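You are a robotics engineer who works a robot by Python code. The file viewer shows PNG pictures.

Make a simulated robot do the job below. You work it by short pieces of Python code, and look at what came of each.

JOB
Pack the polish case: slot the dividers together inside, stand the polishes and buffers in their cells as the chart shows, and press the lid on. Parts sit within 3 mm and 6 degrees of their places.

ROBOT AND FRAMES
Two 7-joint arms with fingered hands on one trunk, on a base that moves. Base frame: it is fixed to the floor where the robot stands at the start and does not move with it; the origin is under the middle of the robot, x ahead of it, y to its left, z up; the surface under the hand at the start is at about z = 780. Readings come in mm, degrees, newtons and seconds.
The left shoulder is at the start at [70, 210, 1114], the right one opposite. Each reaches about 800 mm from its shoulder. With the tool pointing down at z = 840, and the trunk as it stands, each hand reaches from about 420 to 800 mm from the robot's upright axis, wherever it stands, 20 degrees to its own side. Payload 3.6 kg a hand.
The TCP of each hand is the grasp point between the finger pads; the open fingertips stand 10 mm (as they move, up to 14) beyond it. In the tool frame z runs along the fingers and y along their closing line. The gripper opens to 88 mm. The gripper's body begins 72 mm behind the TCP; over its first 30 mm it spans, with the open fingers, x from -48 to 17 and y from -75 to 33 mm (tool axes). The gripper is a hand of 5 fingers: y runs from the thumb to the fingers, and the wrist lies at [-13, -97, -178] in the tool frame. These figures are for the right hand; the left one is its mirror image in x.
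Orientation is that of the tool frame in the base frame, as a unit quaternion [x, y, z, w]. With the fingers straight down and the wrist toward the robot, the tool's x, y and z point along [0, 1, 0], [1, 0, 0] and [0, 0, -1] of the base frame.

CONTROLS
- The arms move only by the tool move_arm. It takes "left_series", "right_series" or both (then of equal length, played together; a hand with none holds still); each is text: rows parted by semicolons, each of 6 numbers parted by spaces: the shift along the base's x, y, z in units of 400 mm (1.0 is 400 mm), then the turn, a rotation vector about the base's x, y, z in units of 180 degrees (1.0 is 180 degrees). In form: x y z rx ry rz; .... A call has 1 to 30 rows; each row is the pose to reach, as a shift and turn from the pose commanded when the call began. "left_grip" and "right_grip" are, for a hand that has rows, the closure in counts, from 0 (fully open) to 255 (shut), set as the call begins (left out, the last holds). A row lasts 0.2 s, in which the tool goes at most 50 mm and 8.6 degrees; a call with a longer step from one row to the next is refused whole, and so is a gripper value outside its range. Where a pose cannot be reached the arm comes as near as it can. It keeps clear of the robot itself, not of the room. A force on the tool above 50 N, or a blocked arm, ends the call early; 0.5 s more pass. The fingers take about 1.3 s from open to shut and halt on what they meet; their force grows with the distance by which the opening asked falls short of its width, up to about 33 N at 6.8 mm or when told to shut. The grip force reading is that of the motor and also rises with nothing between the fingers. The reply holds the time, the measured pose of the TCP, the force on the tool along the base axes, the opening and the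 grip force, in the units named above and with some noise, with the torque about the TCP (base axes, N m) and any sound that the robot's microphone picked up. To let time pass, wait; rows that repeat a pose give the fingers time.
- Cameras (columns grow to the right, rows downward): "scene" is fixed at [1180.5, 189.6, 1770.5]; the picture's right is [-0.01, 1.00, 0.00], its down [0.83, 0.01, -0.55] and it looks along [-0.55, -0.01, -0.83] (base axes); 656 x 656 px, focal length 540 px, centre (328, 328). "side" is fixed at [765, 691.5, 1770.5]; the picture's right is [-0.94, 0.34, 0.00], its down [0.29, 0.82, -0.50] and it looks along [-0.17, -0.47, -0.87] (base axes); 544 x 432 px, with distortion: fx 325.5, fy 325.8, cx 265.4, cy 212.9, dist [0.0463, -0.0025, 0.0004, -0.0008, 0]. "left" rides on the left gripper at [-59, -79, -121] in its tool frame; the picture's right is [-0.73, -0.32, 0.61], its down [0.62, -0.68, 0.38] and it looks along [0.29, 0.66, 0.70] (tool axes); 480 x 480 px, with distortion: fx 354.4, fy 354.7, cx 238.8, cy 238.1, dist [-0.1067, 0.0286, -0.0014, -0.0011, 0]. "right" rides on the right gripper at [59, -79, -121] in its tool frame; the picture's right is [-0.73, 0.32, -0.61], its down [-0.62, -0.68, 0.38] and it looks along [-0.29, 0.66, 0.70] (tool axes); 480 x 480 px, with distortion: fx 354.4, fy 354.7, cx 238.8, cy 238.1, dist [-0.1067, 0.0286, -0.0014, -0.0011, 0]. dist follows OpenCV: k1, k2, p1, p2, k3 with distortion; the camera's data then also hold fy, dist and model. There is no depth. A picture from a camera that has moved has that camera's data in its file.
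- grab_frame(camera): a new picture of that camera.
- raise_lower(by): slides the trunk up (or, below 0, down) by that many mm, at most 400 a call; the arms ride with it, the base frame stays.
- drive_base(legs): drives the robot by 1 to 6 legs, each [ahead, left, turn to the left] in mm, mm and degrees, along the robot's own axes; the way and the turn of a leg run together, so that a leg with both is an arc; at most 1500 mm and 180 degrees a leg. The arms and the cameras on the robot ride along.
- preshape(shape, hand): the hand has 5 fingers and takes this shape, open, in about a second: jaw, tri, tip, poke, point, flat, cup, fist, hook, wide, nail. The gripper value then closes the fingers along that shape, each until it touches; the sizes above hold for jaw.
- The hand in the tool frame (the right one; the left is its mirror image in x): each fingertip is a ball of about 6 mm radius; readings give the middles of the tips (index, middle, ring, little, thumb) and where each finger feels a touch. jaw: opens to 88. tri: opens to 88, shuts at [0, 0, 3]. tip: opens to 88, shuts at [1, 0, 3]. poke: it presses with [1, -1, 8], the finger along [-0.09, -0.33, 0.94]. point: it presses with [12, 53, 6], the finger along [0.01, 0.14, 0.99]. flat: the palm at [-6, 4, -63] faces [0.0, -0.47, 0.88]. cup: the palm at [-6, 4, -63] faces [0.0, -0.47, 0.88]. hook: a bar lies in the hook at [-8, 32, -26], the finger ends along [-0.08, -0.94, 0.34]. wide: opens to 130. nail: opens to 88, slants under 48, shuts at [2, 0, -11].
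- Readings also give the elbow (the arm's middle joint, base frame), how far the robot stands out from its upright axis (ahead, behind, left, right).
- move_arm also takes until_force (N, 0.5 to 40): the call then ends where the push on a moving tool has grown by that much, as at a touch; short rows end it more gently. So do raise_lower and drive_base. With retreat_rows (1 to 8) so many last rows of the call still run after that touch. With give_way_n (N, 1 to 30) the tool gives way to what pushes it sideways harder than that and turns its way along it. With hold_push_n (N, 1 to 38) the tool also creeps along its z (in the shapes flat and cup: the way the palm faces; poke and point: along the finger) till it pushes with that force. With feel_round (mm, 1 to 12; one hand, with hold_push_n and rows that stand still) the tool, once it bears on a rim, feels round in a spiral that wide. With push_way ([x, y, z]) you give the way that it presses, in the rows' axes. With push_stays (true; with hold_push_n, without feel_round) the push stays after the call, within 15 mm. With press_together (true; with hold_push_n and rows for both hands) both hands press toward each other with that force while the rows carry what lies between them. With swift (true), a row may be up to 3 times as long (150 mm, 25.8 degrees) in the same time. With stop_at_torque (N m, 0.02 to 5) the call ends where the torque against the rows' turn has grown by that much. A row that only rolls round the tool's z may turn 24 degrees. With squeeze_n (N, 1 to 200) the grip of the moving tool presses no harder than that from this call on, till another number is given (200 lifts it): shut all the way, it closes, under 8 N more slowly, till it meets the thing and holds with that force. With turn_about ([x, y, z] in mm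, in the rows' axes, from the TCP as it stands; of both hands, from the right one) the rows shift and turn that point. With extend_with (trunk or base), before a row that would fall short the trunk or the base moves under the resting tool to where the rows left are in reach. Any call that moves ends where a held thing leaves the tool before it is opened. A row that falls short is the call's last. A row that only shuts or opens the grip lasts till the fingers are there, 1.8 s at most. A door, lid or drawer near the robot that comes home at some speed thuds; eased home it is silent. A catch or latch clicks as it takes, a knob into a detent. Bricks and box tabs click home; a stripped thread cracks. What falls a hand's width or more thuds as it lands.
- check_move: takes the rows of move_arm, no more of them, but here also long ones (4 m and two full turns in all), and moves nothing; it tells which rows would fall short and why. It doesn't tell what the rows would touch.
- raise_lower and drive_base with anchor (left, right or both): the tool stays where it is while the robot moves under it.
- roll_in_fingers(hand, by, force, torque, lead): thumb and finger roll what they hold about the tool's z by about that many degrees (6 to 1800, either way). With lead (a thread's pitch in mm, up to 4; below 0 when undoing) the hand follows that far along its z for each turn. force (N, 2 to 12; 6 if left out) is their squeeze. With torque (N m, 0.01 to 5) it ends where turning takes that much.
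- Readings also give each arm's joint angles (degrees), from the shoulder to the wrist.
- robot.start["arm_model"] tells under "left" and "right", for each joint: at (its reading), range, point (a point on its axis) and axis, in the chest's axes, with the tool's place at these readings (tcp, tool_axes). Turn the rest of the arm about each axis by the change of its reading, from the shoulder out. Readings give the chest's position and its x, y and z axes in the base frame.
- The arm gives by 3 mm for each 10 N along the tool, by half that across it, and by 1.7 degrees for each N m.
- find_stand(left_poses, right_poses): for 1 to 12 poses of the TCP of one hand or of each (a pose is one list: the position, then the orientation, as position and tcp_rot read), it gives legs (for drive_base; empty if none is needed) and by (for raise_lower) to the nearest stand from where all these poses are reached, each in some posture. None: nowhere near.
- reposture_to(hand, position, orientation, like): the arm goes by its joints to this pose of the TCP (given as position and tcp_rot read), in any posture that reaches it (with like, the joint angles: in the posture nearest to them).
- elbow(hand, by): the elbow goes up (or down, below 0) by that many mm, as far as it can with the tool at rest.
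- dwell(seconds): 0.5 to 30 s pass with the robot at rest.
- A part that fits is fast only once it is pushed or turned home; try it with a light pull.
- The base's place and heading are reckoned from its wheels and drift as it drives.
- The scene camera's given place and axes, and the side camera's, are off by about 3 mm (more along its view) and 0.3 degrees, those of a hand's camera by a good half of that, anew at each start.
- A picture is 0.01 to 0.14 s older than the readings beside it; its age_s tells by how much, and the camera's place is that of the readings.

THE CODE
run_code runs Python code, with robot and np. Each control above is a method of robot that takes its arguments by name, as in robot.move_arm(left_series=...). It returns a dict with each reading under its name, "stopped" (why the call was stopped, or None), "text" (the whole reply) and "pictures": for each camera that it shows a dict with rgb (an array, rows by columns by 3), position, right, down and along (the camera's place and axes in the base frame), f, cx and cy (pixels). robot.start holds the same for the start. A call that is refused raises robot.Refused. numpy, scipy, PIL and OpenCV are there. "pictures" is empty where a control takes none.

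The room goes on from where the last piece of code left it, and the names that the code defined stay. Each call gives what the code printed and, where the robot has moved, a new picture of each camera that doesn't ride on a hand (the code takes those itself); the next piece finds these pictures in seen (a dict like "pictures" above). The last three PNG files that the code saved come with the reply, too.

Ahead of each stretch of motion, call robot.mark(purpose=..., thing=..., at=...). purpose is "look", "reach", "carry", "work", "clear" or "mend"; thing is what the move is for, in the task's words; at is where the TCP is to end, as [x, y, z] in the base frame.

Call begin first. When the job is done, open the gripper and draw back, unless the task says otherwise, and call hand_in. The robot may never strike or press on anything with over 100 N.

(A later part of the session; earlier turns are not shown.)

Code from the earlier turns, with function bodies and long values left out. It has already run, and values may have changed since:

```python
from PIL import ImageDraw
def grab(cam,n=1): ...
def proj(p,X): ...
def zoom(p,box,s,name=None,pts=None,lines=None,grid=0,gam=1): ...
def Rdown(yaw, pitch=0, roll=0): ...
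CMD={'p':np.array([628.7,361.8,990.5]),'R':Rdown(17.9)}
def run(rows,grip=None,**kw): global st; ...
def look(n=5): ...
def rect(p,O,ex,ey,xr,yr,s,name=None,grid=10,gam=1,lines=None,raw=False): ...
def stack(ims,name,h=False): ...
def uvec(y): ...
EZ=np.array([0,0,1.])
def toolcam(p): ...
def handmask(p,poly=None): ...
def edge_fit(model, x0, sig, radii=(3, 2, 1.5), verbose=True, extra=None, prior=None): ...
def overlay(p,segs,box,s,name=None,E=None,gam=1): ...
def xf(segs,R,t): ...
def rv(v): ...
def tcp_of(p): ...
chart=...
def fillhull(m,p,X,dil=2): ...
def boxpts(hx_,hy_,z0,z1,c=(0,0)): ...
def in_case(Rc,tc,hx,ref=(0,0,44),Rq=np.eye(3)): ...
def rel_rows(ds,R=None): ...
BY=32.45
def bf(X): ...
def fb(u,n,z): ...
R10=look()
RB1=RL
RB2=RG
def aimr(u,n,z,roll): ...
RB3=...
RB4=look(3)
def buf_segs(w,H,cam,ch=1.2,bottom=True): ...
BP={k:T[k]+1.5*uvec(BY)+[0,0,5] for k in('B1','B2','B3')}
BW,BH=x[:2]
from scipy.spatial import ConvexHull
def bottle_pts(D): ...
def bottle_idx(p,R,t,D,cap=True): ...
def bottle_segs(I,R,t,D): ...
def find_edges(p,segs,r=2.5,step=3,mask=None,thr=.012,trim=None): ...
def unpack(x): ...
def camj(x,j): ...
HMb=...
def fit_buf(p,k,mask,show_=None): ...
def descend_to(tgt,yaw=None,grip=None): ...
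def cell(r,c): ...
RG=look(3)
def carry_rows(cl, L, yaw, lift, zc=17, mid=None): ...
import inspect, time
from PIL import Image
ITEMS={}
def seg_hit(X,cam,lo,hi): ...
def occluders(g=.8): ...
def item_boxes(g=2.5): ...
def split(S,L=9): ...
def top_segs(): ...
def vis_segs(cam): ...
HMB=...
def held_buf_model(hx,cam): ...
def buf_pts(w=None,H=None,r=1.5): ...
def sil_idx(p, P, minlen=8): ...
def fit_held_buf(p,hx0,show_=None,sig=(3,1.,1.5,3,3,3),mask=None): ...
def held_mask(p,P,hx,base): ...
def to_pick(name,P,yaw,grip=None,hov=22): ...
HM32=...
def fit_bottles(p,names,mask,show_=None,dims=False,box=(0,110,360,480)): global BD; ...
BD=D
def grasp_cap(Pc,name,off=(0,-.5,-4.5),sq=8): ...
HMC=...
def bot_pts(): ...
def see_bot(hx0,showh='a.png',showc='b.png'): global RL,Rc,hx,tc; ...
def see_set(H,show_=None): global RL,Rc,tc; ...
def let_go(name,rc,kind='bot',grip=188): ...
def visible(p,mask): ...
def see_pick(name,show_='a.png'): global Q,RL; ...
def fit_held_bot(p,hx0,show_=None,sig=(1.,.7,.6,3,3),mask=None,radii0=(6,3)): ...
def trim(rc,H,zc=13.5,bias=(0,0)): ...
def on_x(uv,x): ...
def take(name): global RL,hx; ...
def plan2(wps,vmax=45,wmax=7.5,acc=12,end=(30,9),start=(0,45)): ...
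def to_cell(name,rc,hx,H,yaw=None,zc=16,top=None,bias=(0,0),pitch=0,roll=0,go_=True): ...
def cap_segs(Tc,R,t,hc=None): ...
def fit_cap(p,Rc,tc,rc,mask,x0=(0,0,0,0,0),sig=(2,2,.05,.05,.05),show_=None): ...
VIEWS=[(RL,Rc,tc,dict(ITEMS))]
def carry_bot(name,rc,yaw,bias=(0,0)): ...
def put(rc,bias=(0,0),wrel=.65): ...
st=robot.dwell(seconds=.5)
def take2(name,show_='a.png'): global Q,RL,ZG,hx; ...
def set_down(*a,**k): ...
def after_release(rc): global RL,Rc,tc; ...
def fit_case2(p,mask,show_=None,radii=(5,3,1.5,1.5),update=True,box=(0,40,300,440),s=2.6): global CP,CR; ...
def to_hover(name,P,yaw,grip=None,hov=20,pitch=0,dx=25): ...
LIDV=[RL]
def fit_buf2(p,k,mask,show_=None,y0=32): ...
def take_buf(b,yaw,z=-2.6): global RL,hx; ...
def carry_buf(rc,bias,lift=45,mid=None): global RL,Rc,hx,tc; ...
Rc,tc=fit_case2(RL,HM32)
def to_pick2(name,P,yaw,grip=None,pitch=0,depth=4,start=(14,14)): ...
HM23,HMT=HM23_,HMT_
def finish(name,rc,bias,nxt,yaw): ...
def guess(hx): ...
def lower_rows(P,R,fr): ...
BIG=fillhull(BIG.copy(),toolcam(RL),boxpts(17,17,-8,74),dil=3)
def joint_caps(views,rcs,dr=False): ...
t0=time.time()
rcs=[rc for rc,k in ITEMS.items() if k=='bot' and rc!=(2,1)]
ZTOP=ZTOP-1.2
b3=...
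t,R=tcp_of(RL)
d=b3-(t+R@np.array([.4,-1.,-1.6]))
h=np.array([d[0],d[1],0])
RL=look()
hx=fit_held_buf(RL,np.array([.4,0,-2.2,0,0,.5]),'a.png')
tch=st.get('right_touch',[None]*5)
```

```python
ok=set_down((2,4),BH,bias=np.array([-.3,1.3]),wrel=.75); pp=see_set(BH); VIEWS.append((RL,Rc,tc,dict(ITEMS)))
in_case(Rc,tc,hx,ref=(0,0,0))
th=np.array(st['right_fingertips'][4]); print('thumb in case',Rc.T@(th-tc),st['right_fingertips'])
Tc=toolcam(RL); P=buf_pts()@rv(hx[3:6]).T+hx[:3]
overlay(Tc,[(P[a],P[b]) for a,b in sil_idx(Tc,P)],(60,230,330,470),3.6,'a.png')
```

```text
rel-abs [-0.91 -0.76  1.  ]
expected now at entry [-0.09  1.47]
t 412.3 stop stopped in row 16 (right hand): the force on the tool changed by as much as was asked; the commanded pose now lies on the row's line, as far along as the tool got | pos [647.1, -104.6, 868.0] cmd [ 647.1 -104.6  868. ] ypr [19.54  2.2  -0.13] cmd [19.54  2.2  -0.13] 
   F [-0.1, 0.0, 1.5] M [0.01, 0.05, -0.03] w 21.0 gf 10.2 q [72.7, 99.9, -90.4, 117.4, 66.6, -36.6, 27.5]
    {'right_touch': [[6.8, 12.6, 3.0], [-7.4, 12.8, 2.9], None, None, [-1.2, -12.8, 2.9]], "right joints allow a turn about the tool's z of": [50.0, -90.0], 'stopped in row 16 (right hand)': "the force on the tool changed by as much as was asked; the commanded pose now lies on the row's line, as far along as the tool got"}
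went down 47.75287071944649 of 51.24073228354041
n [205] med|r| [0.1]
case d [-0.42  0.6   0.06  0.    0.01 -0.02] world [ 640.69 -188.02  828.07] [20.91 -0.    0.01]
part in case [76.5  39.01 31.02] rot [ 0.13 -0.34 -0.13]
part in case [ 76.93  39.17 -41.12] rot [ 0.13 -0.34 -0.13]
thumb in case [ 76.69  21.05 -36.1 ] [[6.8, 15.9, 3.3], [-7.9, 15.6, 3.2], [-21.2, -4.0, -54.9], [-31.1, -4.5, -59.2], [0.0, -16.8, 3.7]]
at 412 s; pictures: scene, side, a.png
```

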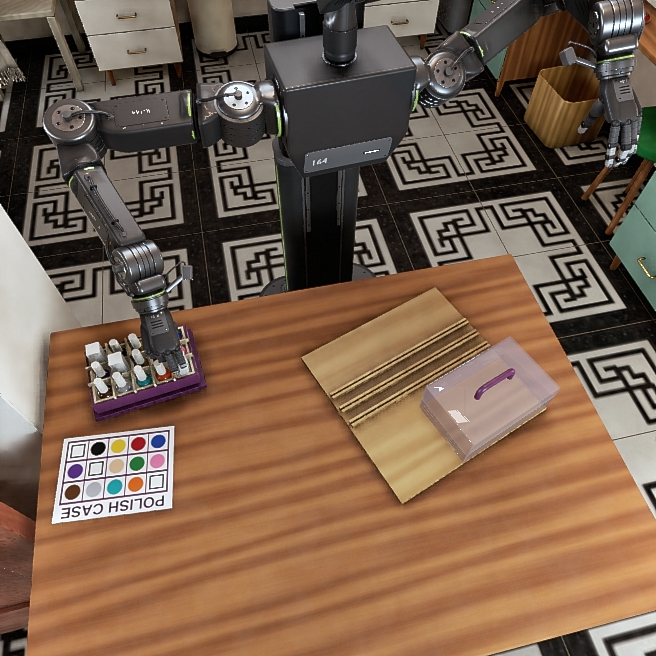

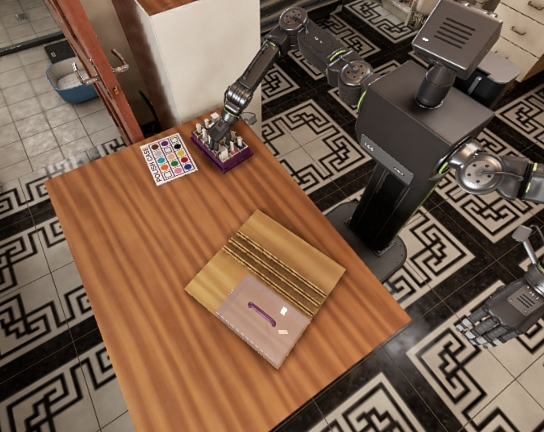

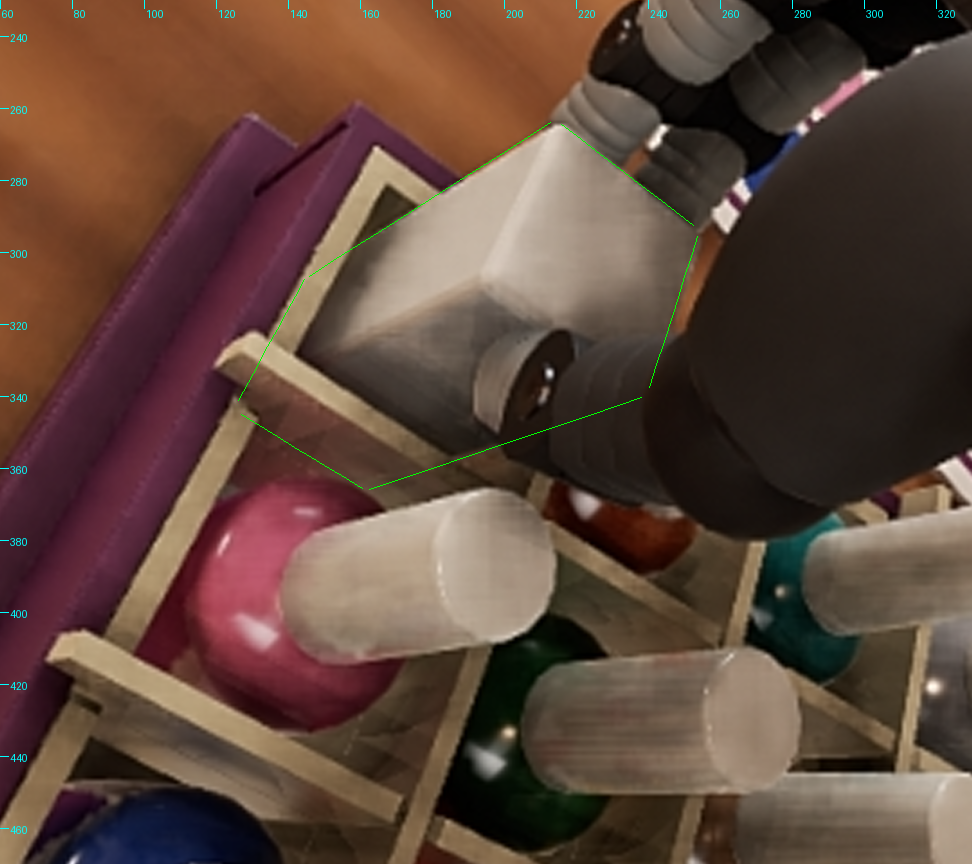

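```python
ok=let_go("buffer",(2,4),kind='buf',grip=174); print(ok,st['right_fingertips'])
RL=look(); Rc,tc=fit_case2(RL,HM32); VIEWS.append((RL,Rc,tc,dict(ITEMS)))
SC=grab('scene',8); SD=grab('side',8)
zoom(SC,(405,325,575,475),6,'a.png',grid=10); zoom(SD,(200,260,335,380),7,'b.png',grid=10)
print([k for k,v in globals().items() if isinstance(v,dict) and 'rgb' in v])
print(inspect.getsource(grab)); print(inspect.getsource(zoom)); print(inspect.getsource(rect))
```

```text
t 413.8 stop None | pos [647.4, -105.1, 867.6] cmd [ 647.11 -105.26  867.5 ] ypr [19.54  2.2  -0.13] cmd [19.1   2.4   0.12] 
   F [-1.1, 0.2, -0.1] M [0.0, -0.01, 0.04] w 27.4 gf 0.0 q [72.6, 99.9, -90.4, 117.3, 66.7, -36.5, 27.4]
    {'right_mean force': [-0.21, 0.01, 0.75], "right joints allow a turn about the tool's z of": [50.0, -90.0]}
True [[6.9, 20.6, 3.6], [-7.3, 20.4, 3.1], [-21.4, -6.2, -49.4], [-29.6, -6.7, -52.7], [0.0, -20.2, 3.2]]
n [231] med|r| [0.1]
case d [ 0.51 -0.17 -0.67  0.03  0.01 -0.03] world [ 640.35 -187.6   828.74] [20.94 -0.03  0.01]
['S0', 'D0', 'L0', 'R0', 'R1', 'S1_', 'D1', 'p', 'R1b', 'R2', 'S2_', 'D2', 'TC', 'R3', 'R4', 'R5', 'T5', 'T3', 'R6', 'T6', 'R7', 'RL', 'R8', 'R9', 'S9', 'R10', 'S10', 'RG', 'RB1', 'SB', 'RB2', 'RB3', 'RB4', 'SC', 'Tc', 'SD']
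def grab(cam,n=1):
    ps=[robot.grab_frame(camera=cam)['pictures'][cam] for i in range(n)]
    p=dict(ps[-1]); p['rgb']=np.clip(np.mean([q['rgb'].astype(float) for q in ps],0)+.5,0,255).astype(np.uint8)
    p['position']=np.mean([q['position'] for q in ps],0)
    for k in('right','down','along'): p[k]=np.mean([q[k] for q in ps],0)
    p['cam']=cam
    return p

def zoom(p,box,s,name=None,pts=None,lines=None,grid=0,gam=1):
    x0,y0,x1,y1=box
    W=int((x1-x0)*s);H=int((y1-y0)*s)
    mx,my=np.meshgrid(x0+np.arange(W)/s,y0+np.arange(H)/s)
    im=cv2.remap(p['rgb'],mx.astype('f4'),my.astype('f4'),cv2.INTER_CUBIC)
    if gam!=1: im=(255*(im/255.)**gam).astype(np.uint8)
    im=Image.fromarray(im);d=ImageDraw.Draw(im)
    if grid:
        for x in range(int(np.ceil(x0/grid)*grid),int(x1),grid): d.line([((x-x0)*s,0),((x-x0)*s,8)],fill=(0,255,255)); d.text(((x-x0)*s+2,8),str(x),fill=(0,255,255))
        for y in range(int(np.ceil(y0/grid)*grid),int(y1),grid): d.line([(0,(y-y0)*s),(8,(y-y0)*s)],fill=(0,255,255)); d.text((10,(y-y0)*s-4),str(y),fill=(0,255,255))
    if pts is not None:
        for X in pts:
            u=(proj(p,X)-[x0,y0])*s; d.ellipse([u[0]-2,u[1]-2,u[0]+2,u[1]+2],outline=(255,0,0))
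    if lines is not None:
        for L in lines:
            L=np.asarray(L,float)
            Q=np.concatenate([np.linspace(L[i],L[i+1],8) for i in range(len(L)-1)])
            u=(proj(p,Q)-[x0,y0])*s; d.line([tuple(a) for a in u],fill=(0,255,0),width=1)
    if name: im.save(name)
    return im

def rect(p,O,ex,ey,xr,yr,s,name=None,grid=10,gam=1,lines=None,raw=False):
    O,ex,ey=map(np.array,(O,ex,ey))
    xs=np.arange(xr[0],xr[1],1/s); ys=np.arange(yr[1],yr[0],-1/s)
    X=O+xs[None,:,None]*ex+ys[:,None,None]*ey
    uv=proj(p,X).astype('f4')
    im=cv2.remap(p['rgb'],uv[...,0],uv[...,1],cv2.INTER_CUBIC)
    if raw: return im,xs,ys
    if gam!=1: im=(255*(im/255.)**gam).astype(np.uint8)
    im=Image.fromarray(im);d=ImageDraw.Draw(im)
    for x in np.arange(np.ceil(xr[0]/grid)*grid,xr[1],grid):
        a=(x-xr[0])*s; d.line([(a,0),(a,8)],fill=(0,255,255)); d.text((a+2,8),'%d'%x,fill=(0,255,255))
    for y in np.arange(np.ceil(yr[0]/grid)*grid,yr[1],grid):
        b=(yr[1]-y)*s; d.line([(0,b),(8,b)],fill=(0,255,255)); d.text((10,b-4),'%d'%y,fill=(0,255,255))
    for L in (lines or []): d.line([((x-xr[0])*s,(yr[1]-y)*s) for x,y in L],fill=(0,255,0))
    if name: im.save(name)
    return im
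at 414 s; pictures: scene, side, a.png, b.png
```

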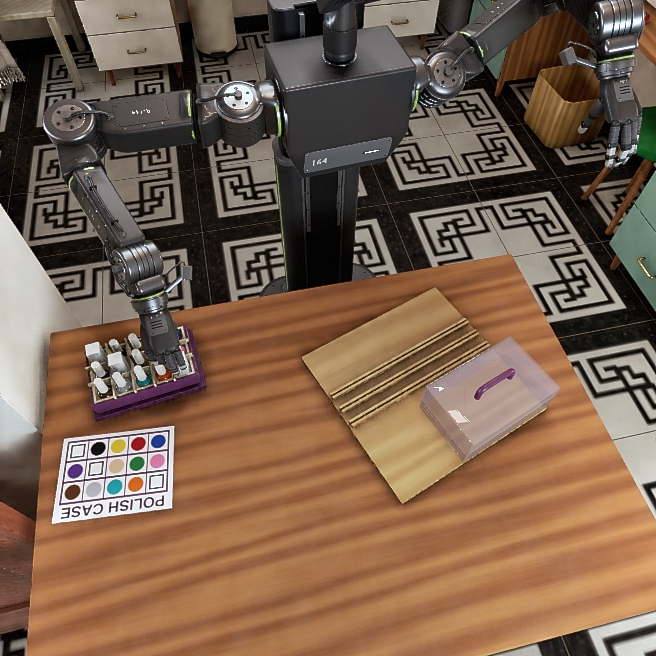

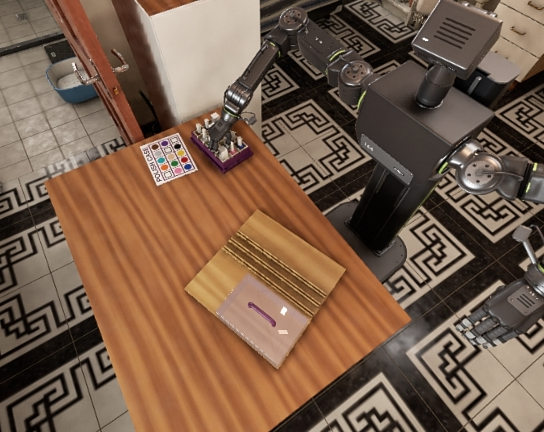

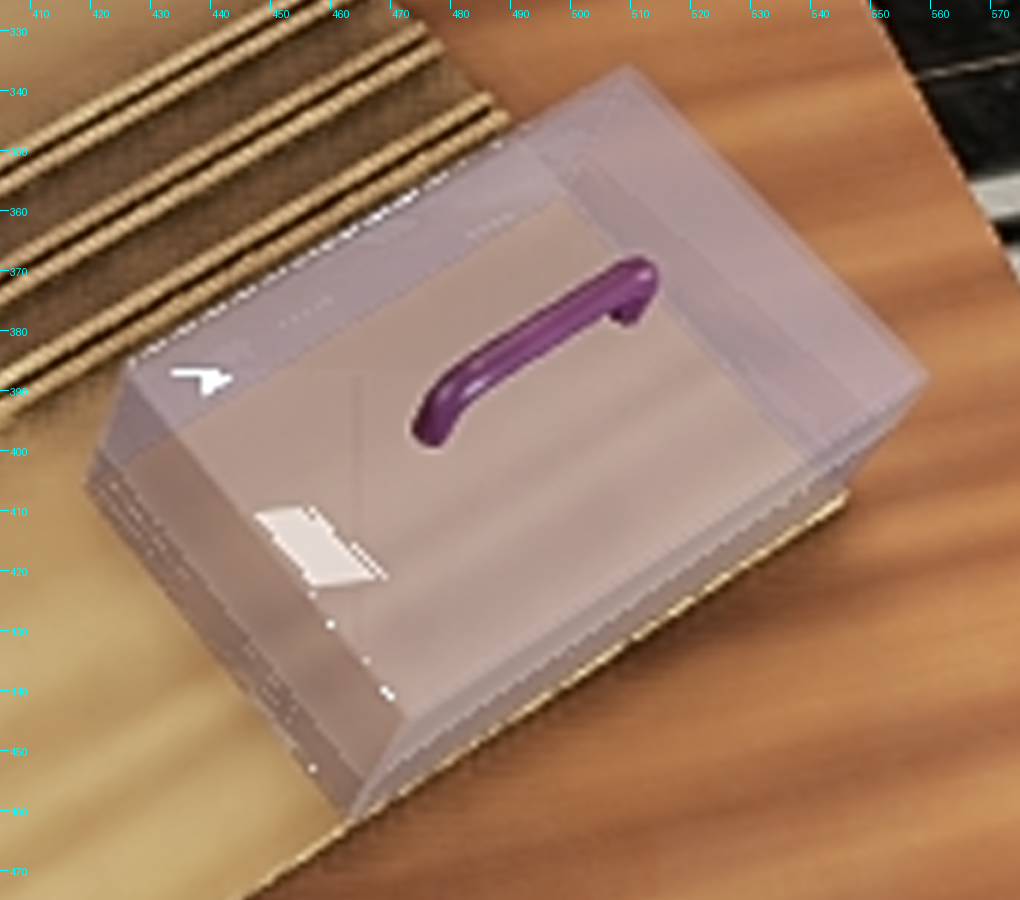

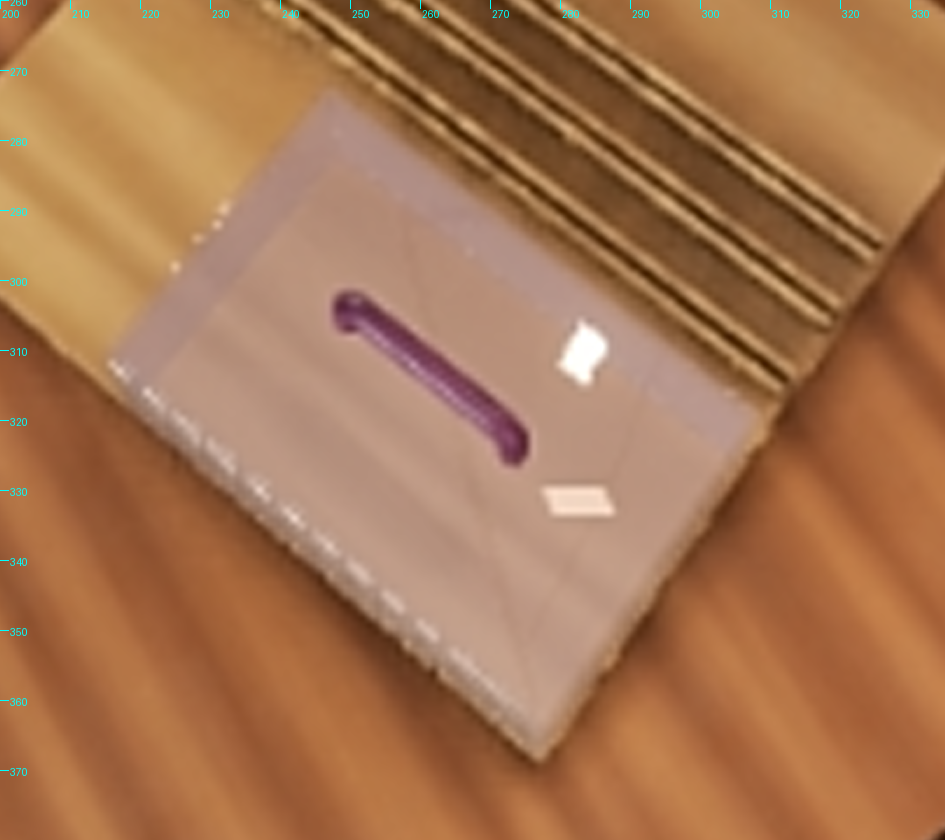

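```python
ims=[]
for k,p in [('RB1',RB1),('RB2',RB2),('RB3',RB3),('RB4',RB4),('RG',RG),('R10',R10),('L0',LIDV[0]),('L1',LIDV[1]),('L2',LIDV[2])]:
    im=Image.fromarray(p['rgb']).resize((400,400)); ImageDraw.Draw(im).text((5,5),k,fill=(0,255,0)); ims.append(im)
W=Image.new('RGB',(1200,1200))
for i,im in enumerate(ims): W.paste(im,(400*(i%3),400*(i//3)))
W.save('a.png')
```

```text
at 414 s; pictures: a.png
```

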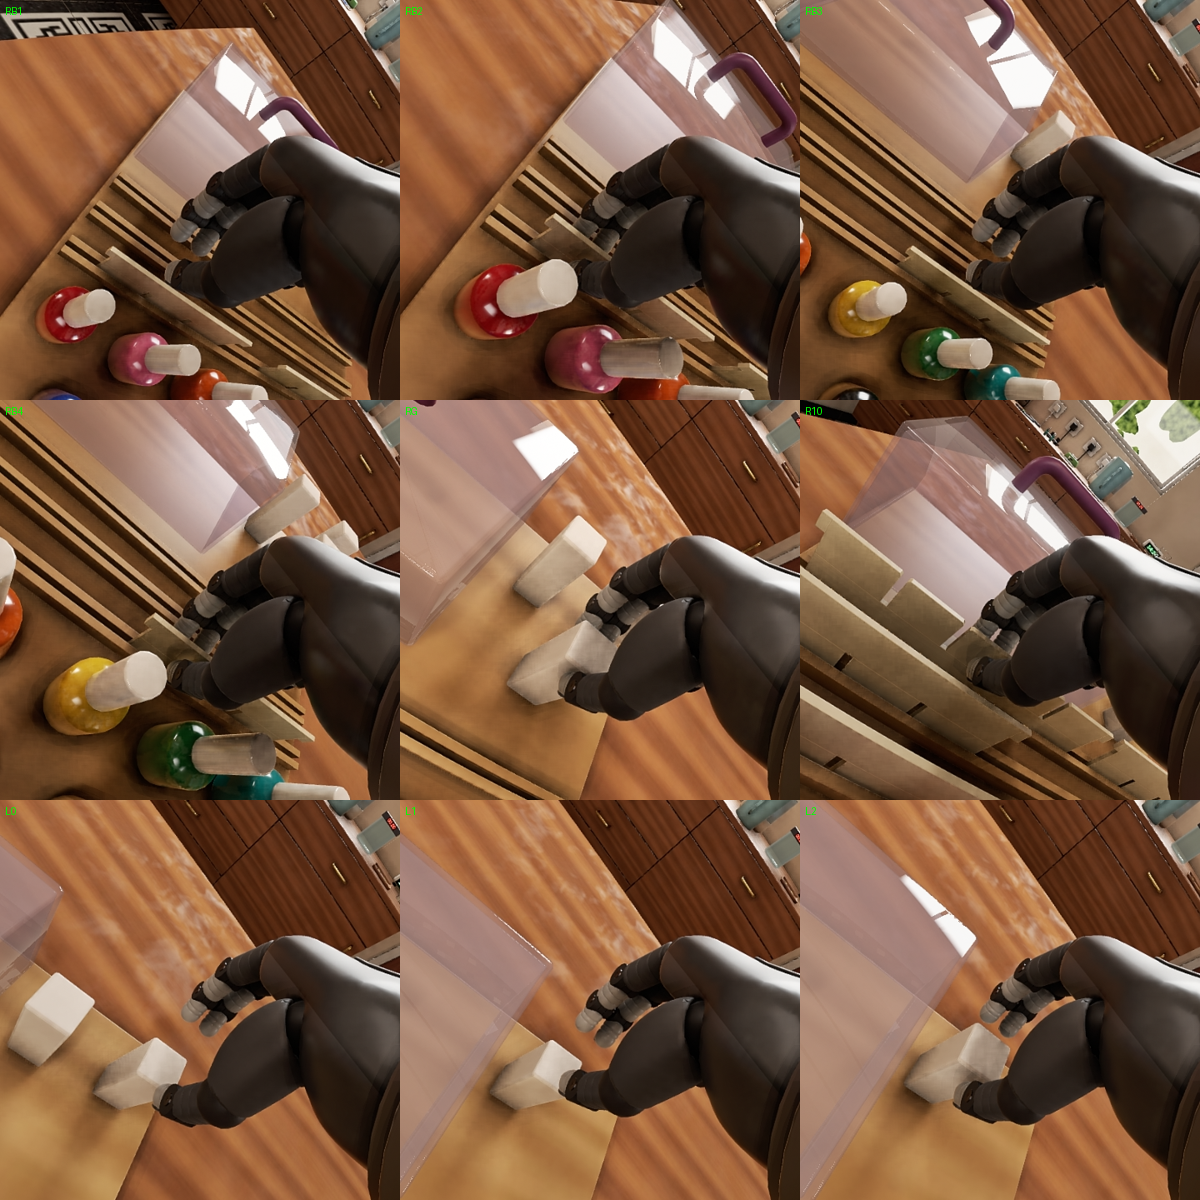

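```python
LD=dict(a=107.5,b=68.5,H=85.,r=5.5,hl=37.,hh=25.,rc=10.)
# lid frame: origin at the middle of its top face, x along the long side, y across, z down
def lid_edges(L):
    a,b,H=L['a'],L['b'],L['H']; c=[(a,b),(-a,b),(-a,-b),(a,-b)]; S=[]
    for i in range(4):
        p_,q_=c[i],c[(i+1)%4]
        S+=[(p_+(0,),q_+(0,)),(p_+(H,),q_+(H,)),(p_+(0,),p_+(H,))]
    return [(np.array(s[0],float),np.array(s[1],float)) for s in S]
def handle_path(L):
    hl,hh,rc=L['hl'],L['hh'],L['rc']; an=np.radians([0,22.5,45,67.5,90])
    right=[(hl,0,-1)]+[(hl-rc+rc*np.cos(t),0,-(hh-rc)-rc*np.sin(t)) for t in an]
    return np.array(right+[(-x,y,z) for x,y,z in right[::-1]],float)
def handle_segs(L,cam):
    P=handle_path(L); T=np.gradient(P,axis=0); d=np.diff(P,axis=0); d/=np.linalg.norm(d,axis=1)[:,None]
    T=np.r_[d[:1],d[1:]+d[:-1],d[-1:]]; T[1]=d[0]; T[-2]=d[-1]; T[5]=T[6]=d[5]
    N=np.cross(T,P-cam); N/=np.linalg.norm(N,axis=1)[:,None]
    return [(P[i]+e*L['r']*N[i],P[i+1]+e*L['r']*N[i+1]) for e in(-1,1) for i in range(len(P)-1)]
LP=fb(144,139.5,875); LY=32.45
def lid_all(p,LP,LR,L): return xf(lid_edges(L)+handle_segs(L,LR.T@(p['position']-LP)),LR,LP)
ims=[overlay(p,lid_all(p,LP,Rdown(LY),LD),bx,s) for p,bx,s in[(RB2,(160,0,480,240),3),(RB3,(40,0,360,240),3)]]
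stack(ims,'a.png')
ims=[overlay(p,lid_all(p,LP,Rdown(LY),LD),bx,s) for p,bx,s in[(RB1,(140,20,460,260),3),(RB4,(40,0,380,220),2.8)]]
stack(ims,'b.png')
ims=[overlay(p,lid_all(p,LP,Rdown(LY),LD),bx,s) for p,bx,s in[(RG,(0,0,240,330),2.5),(LIDV[1],(0,20,220,480),1.8)]]
stack(ims,'c.png',h=True)
```

```text
at 414 s; pictures: a.png, b.png, c.png
```

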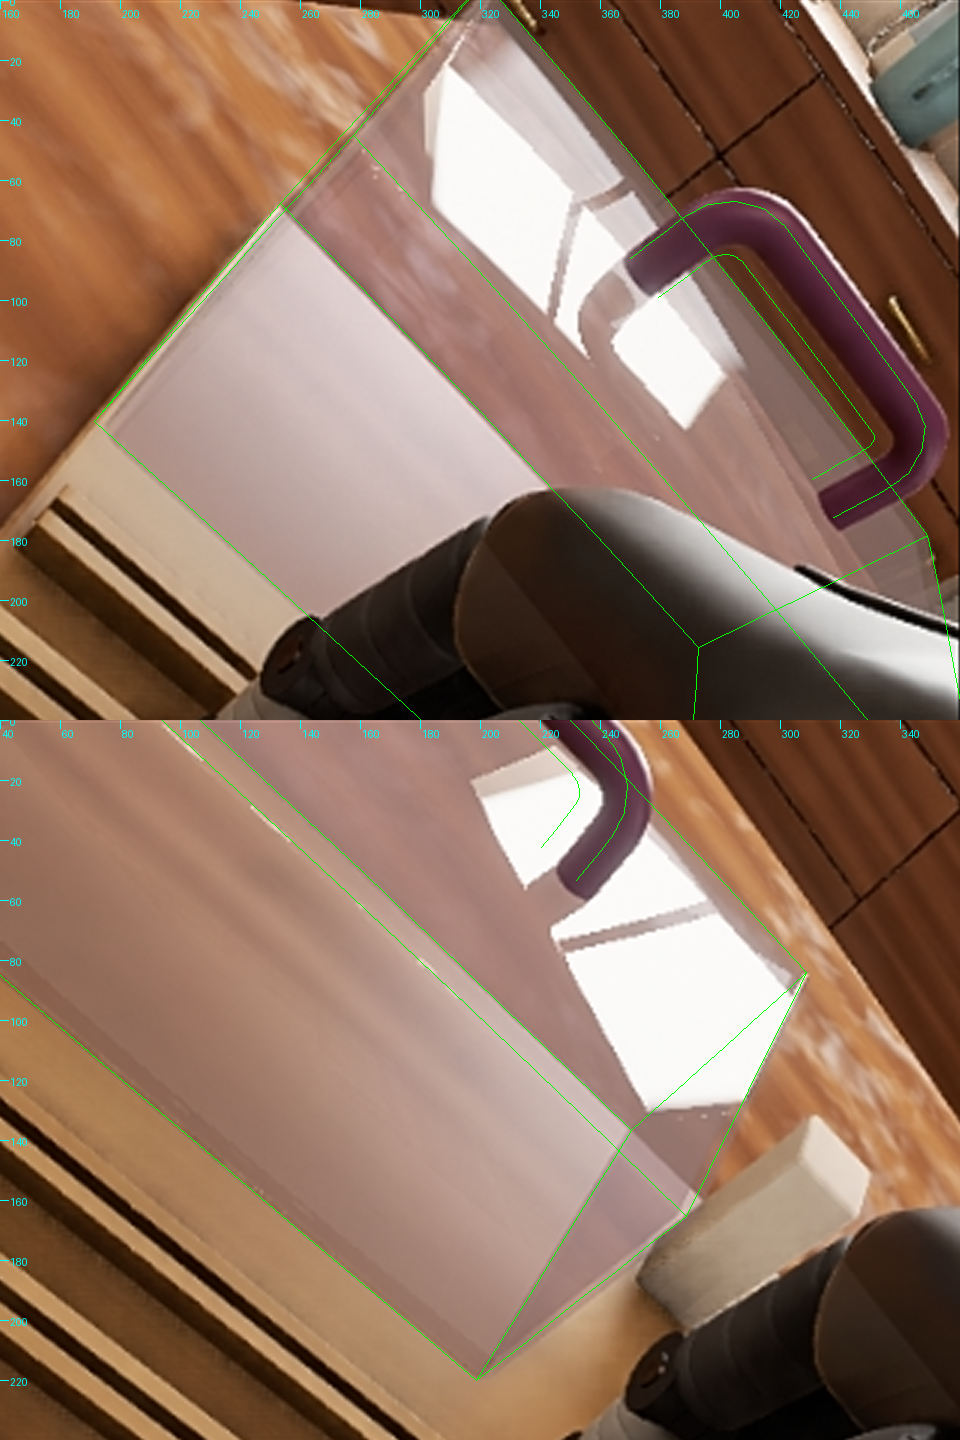

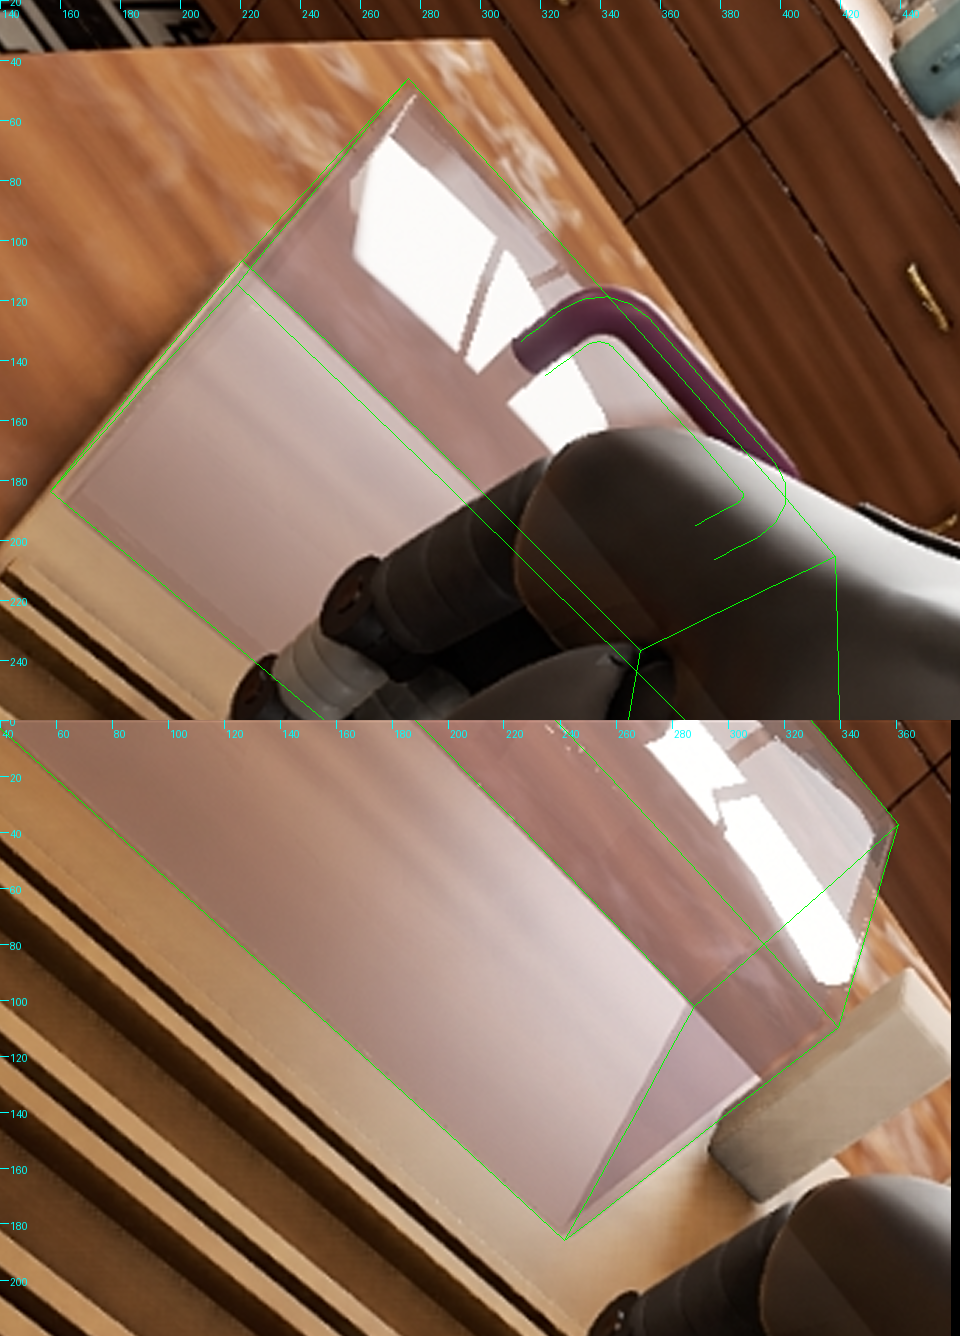

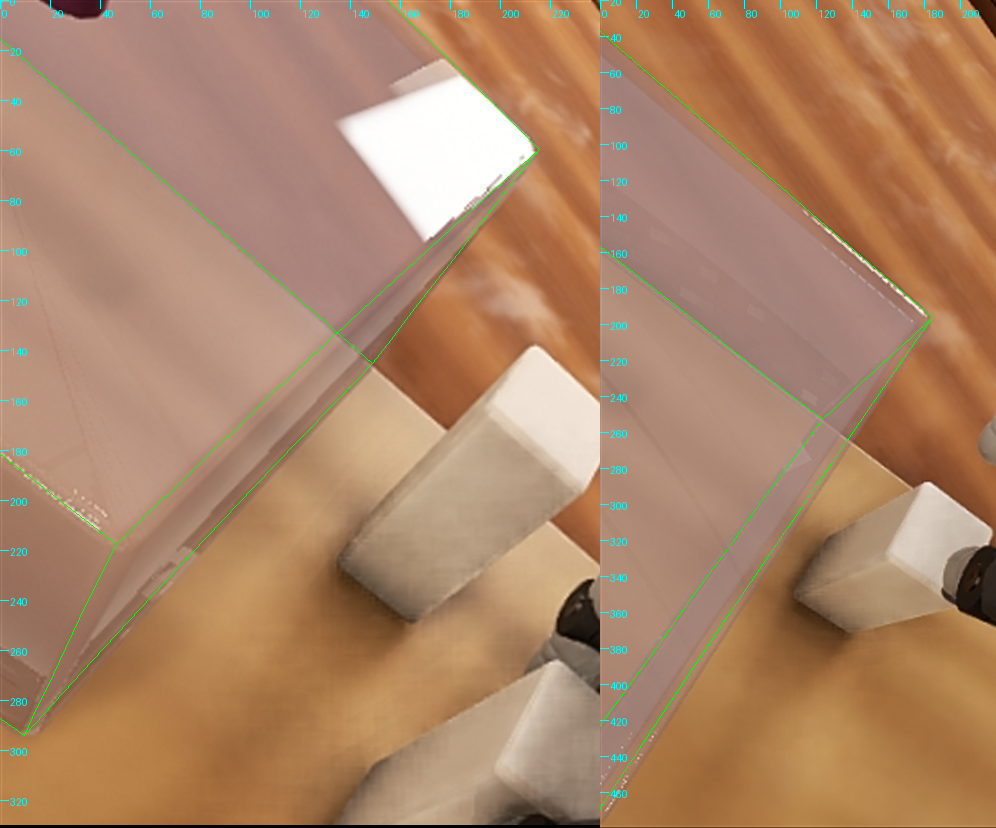

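```python
def lid_sil(L,cam):
    a,b,H=L['a'],L['b'],L['H']; vis={'+x':cam[0]>a,'-x':cam[0]<-a,'+y':cam[1]>b,'-y':cam[1]<-b,'t':cam[2]<0,'b':False}
    E=[]; c=[(1,1),(-1,1),(-1,-1),(1,-1)]; F=['+y','-x','-y','+x']
    for i in range(4):
        if vis[F[i]]!=vis['t']: E.append(3*i)
        if vis[F[i]]: E.append(3*i+1)
        if vis[F[i]]!=vis[F[i-1]]: E.append(3*i+2)
    return E
HMall=handmask(RL,[(480,195),(360,152),(318,162),(250,198),(212,243),(196,280),(186,338),(181,358),(205,384),(245,390),(285,393),(335,358),(385,395),(440,445),(445,480),(480,480)])
LV=[RB1,RB2,RB3,RB4,RG]+LIDV
LM=[]
for p in LV:
    mk=HMall.copy(); fillhull(mk,p,boxpts(14,14,-1,73)@Rdown(32.5).T+BP['B3'],dil=3); LM.append(mk)
keys=['a','b','H','r','hl','hh','rc']; LD.update(hl=40.,hh=27.5,rc=12.)
def lid_of(x):
    L=dict(LD); L.update({k:LD[k]+v for k,v in zip(keys,x[4:11])}); return LP+x[:3],Rdown(LY+x[3]),L
def lid_model(x,box=True):
    P_,R_,L=lid_of(x); M=[]
    for i,(p,mk) in enumerate(zip(LV,LM)):
        Pi=P_+x[11+3*i:14+3*i]; cam=R_.T@(p['position']-Pi); Eg=lid_edges(L)
        M.append((p,xf(([Eg[j] for j in SIL[i]] if box else [])+handle_segs(L,cam),R_,Pi),mk))
    return M
SIL=[lid_sil(LD,Rdown(LY).T@(p['position']-LP)) for p in LV]
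x0=np.zeros(11+3*len(LV)); x0[:2]=-1.5*uvec(BY)[:2]*0
xl,sd,Es=edge_fit(lid_model,x0,[3,3,2,1]+[3,3,2,1,3,3,4]+[.8]*(3*len(LV)),(7,4,2.5,1.5))
LP2,LR2,LD2=lid_of(xl); print(LP2,bf(LP2),LY+xl[3],{k:round(float(v),2) for k,v in LD2.items()},sd[:11]); print(xl[11:].reshape(-1,3))
M=lid_model(xl)
stack([overlay(LV[i],M[i][1],bx,s,None,Es[i]) for i,bx,s in[(1,(160,0,480,240),3),(2,(40,0,360,240),3)]],'a.png')
stack([overlay(LV[i],M[i][1],bx,s,None,Es[i]) for i,bx,s in[(4,(0,0,240,330),2.5),(6,(0,20,220,480),1.8)]],'c.png',h=True)
```

```text
n [127, 219, 165, 156, 124, 51, 214, 263] med|r| [0.21 0.07 0.18 0.18 0.46 0.12 0.26 0.26]
[704.2  498.84 875.39] [144.2  137.08 875.39] 32.681889383652475 {'a': 107.76, 'b': 69.17, 'H': 82.94, 'r': 5.73, 'hl': 39.32, 'hh': 28.8, 'rc': 10.97} [0.46 0.43 0.45 0.02 0.25 0.24 0.35 0.04 0.12 0.1  0.31]
[[-0.14  0.16  0.13]
 [-0.42 -0.58  0.07]
 [ 0.94 -0.1  -0.13]
 [-0.53  0.78 -0.2 ]
 [-1.48  2.75  0.18]
 [ 0.03 -2.28 -1.05]
 [ 0.74 -0.4   0.49]
 [ 0.7  -0.41  0.56]]
at 414 s; pictures: a.png, c.png
```

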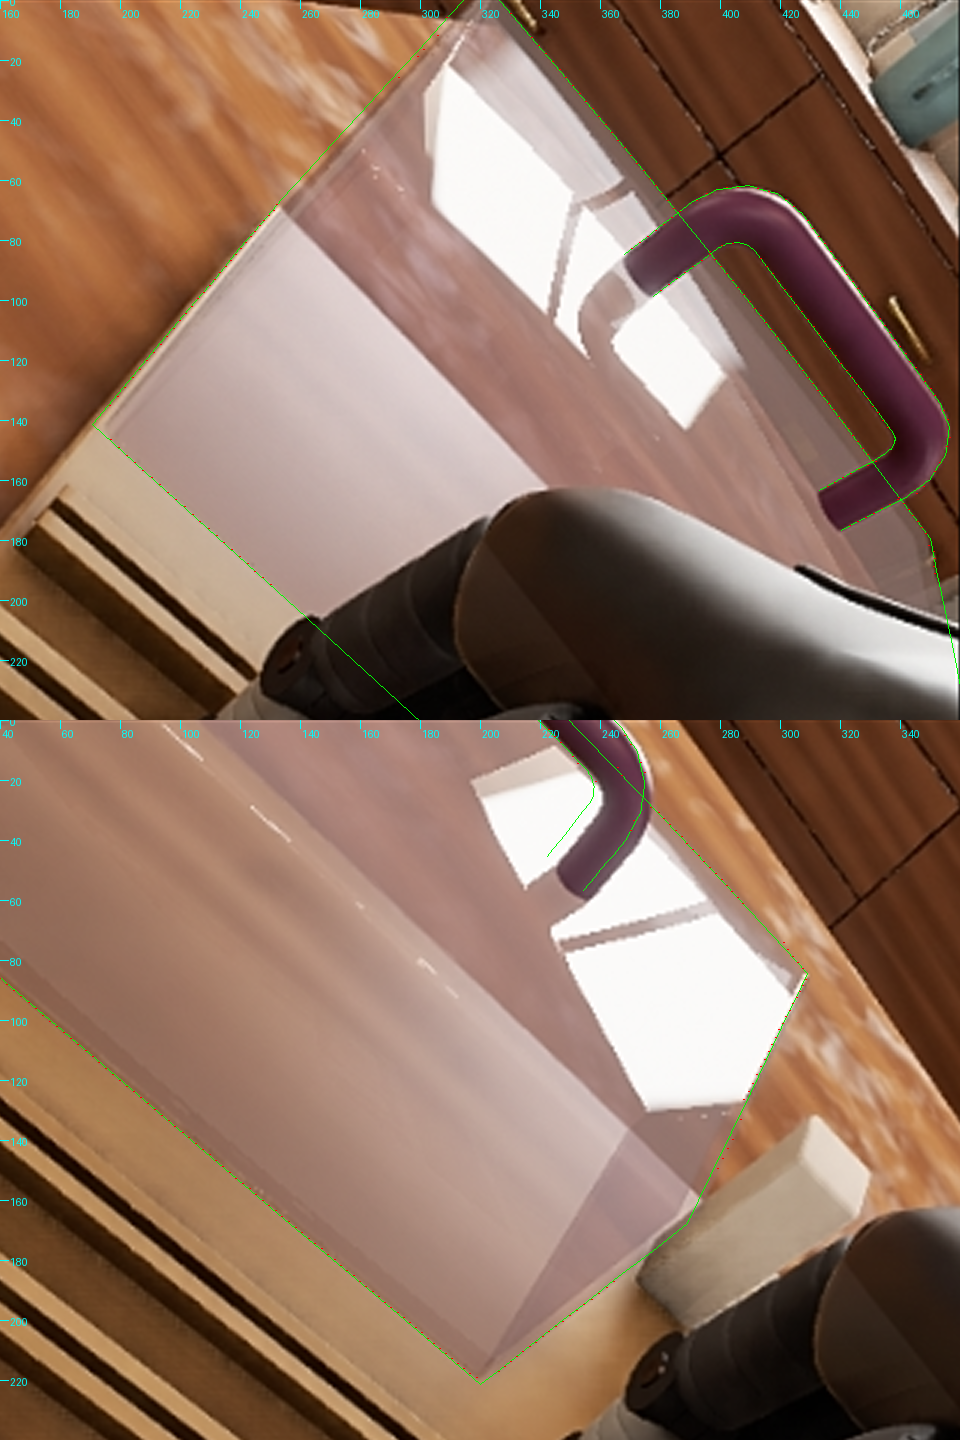

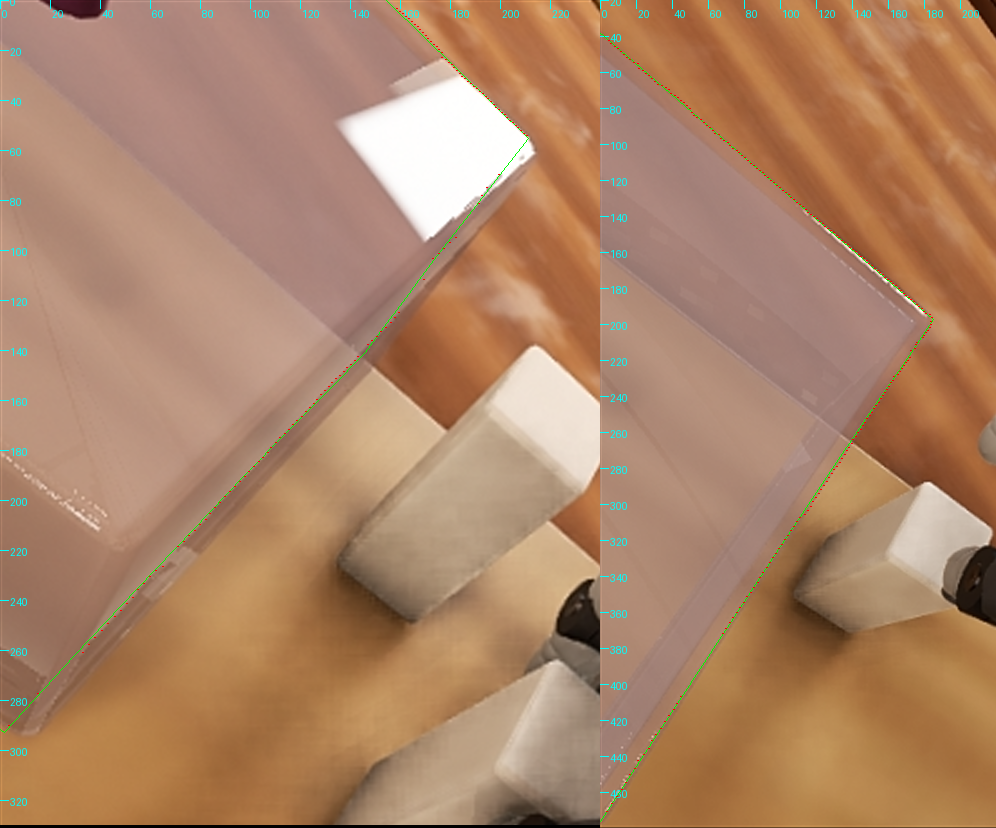

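```python
LP=fb(143.3,138.5,875.3); LY=32.6; LD.update(a=107.7,b=68.8,H=83.5,r=5.7,hl=39.8,hh=28.6,rc=11.)
x0=np.zeros(11+3*len(LV))
xl,sd,Es=edge_fit(lid_model,x0,[3,3,2,1]+[3,3,2,1,3,3,4]+[.8]*(3*len(LV)),(3.5,3,2.5,1.5))
LP2,LR2,LD2=lid_of(xl); print(LP2,bf(LP2),LY+xl[3],{k:round(float(v),2) for k,v in LD2.items()},sd[:11]); print(xl[11:].reshape(-1,3))
M=lid_model(xl)
stack([overlay(LV[i],M[i][1],bx,s,None,Es[i]) for i,bx,s in[(0,(140,20,460,260),3),(2,(40,0,360,240),3)]],'a.png')
stack([overlay(LV[i],M[i][1],bx,s,None,Es[i]) for i,bx,s in[(4,(0,0,240,330),2.5),(7,(0,20,240,480),1.8)]],'c.png',h=True)
```

```text
n [119, 223, 162, 156, 158, 51, 213, 266] med|r| [0.17 0.06 0.19 0.2  0.37 0.12 0.25 0.27]
[705.28 499.04 875.02] [143.8  138.1  875.02] 32.68293820361978 {'a': 108.19, 'b': 68.88, 'H': 83.96, 'r': 5.76, 'hl': 39.49, 'hh': 28.79, 'rc': 11.16} [0.43 0.41 0.44 0.02 0.24 0.24 0.32 0.04 0.12 0.1  0.31]
[[-0.32  0.02  0.29]
 [-0.29 -0.59  0.26]
 [ 0.49  0.24 -0.02]
 [-0.62  1.29 -0.09]
 [ 0.85  0.2  -0.2 ]
 [-0.63 -1.43 -0.89]
 [ 0.21  0.13  0.23]
 [ 0.25  0.17  0.36]]
at 414 s; pictures: a.png, c.png
```

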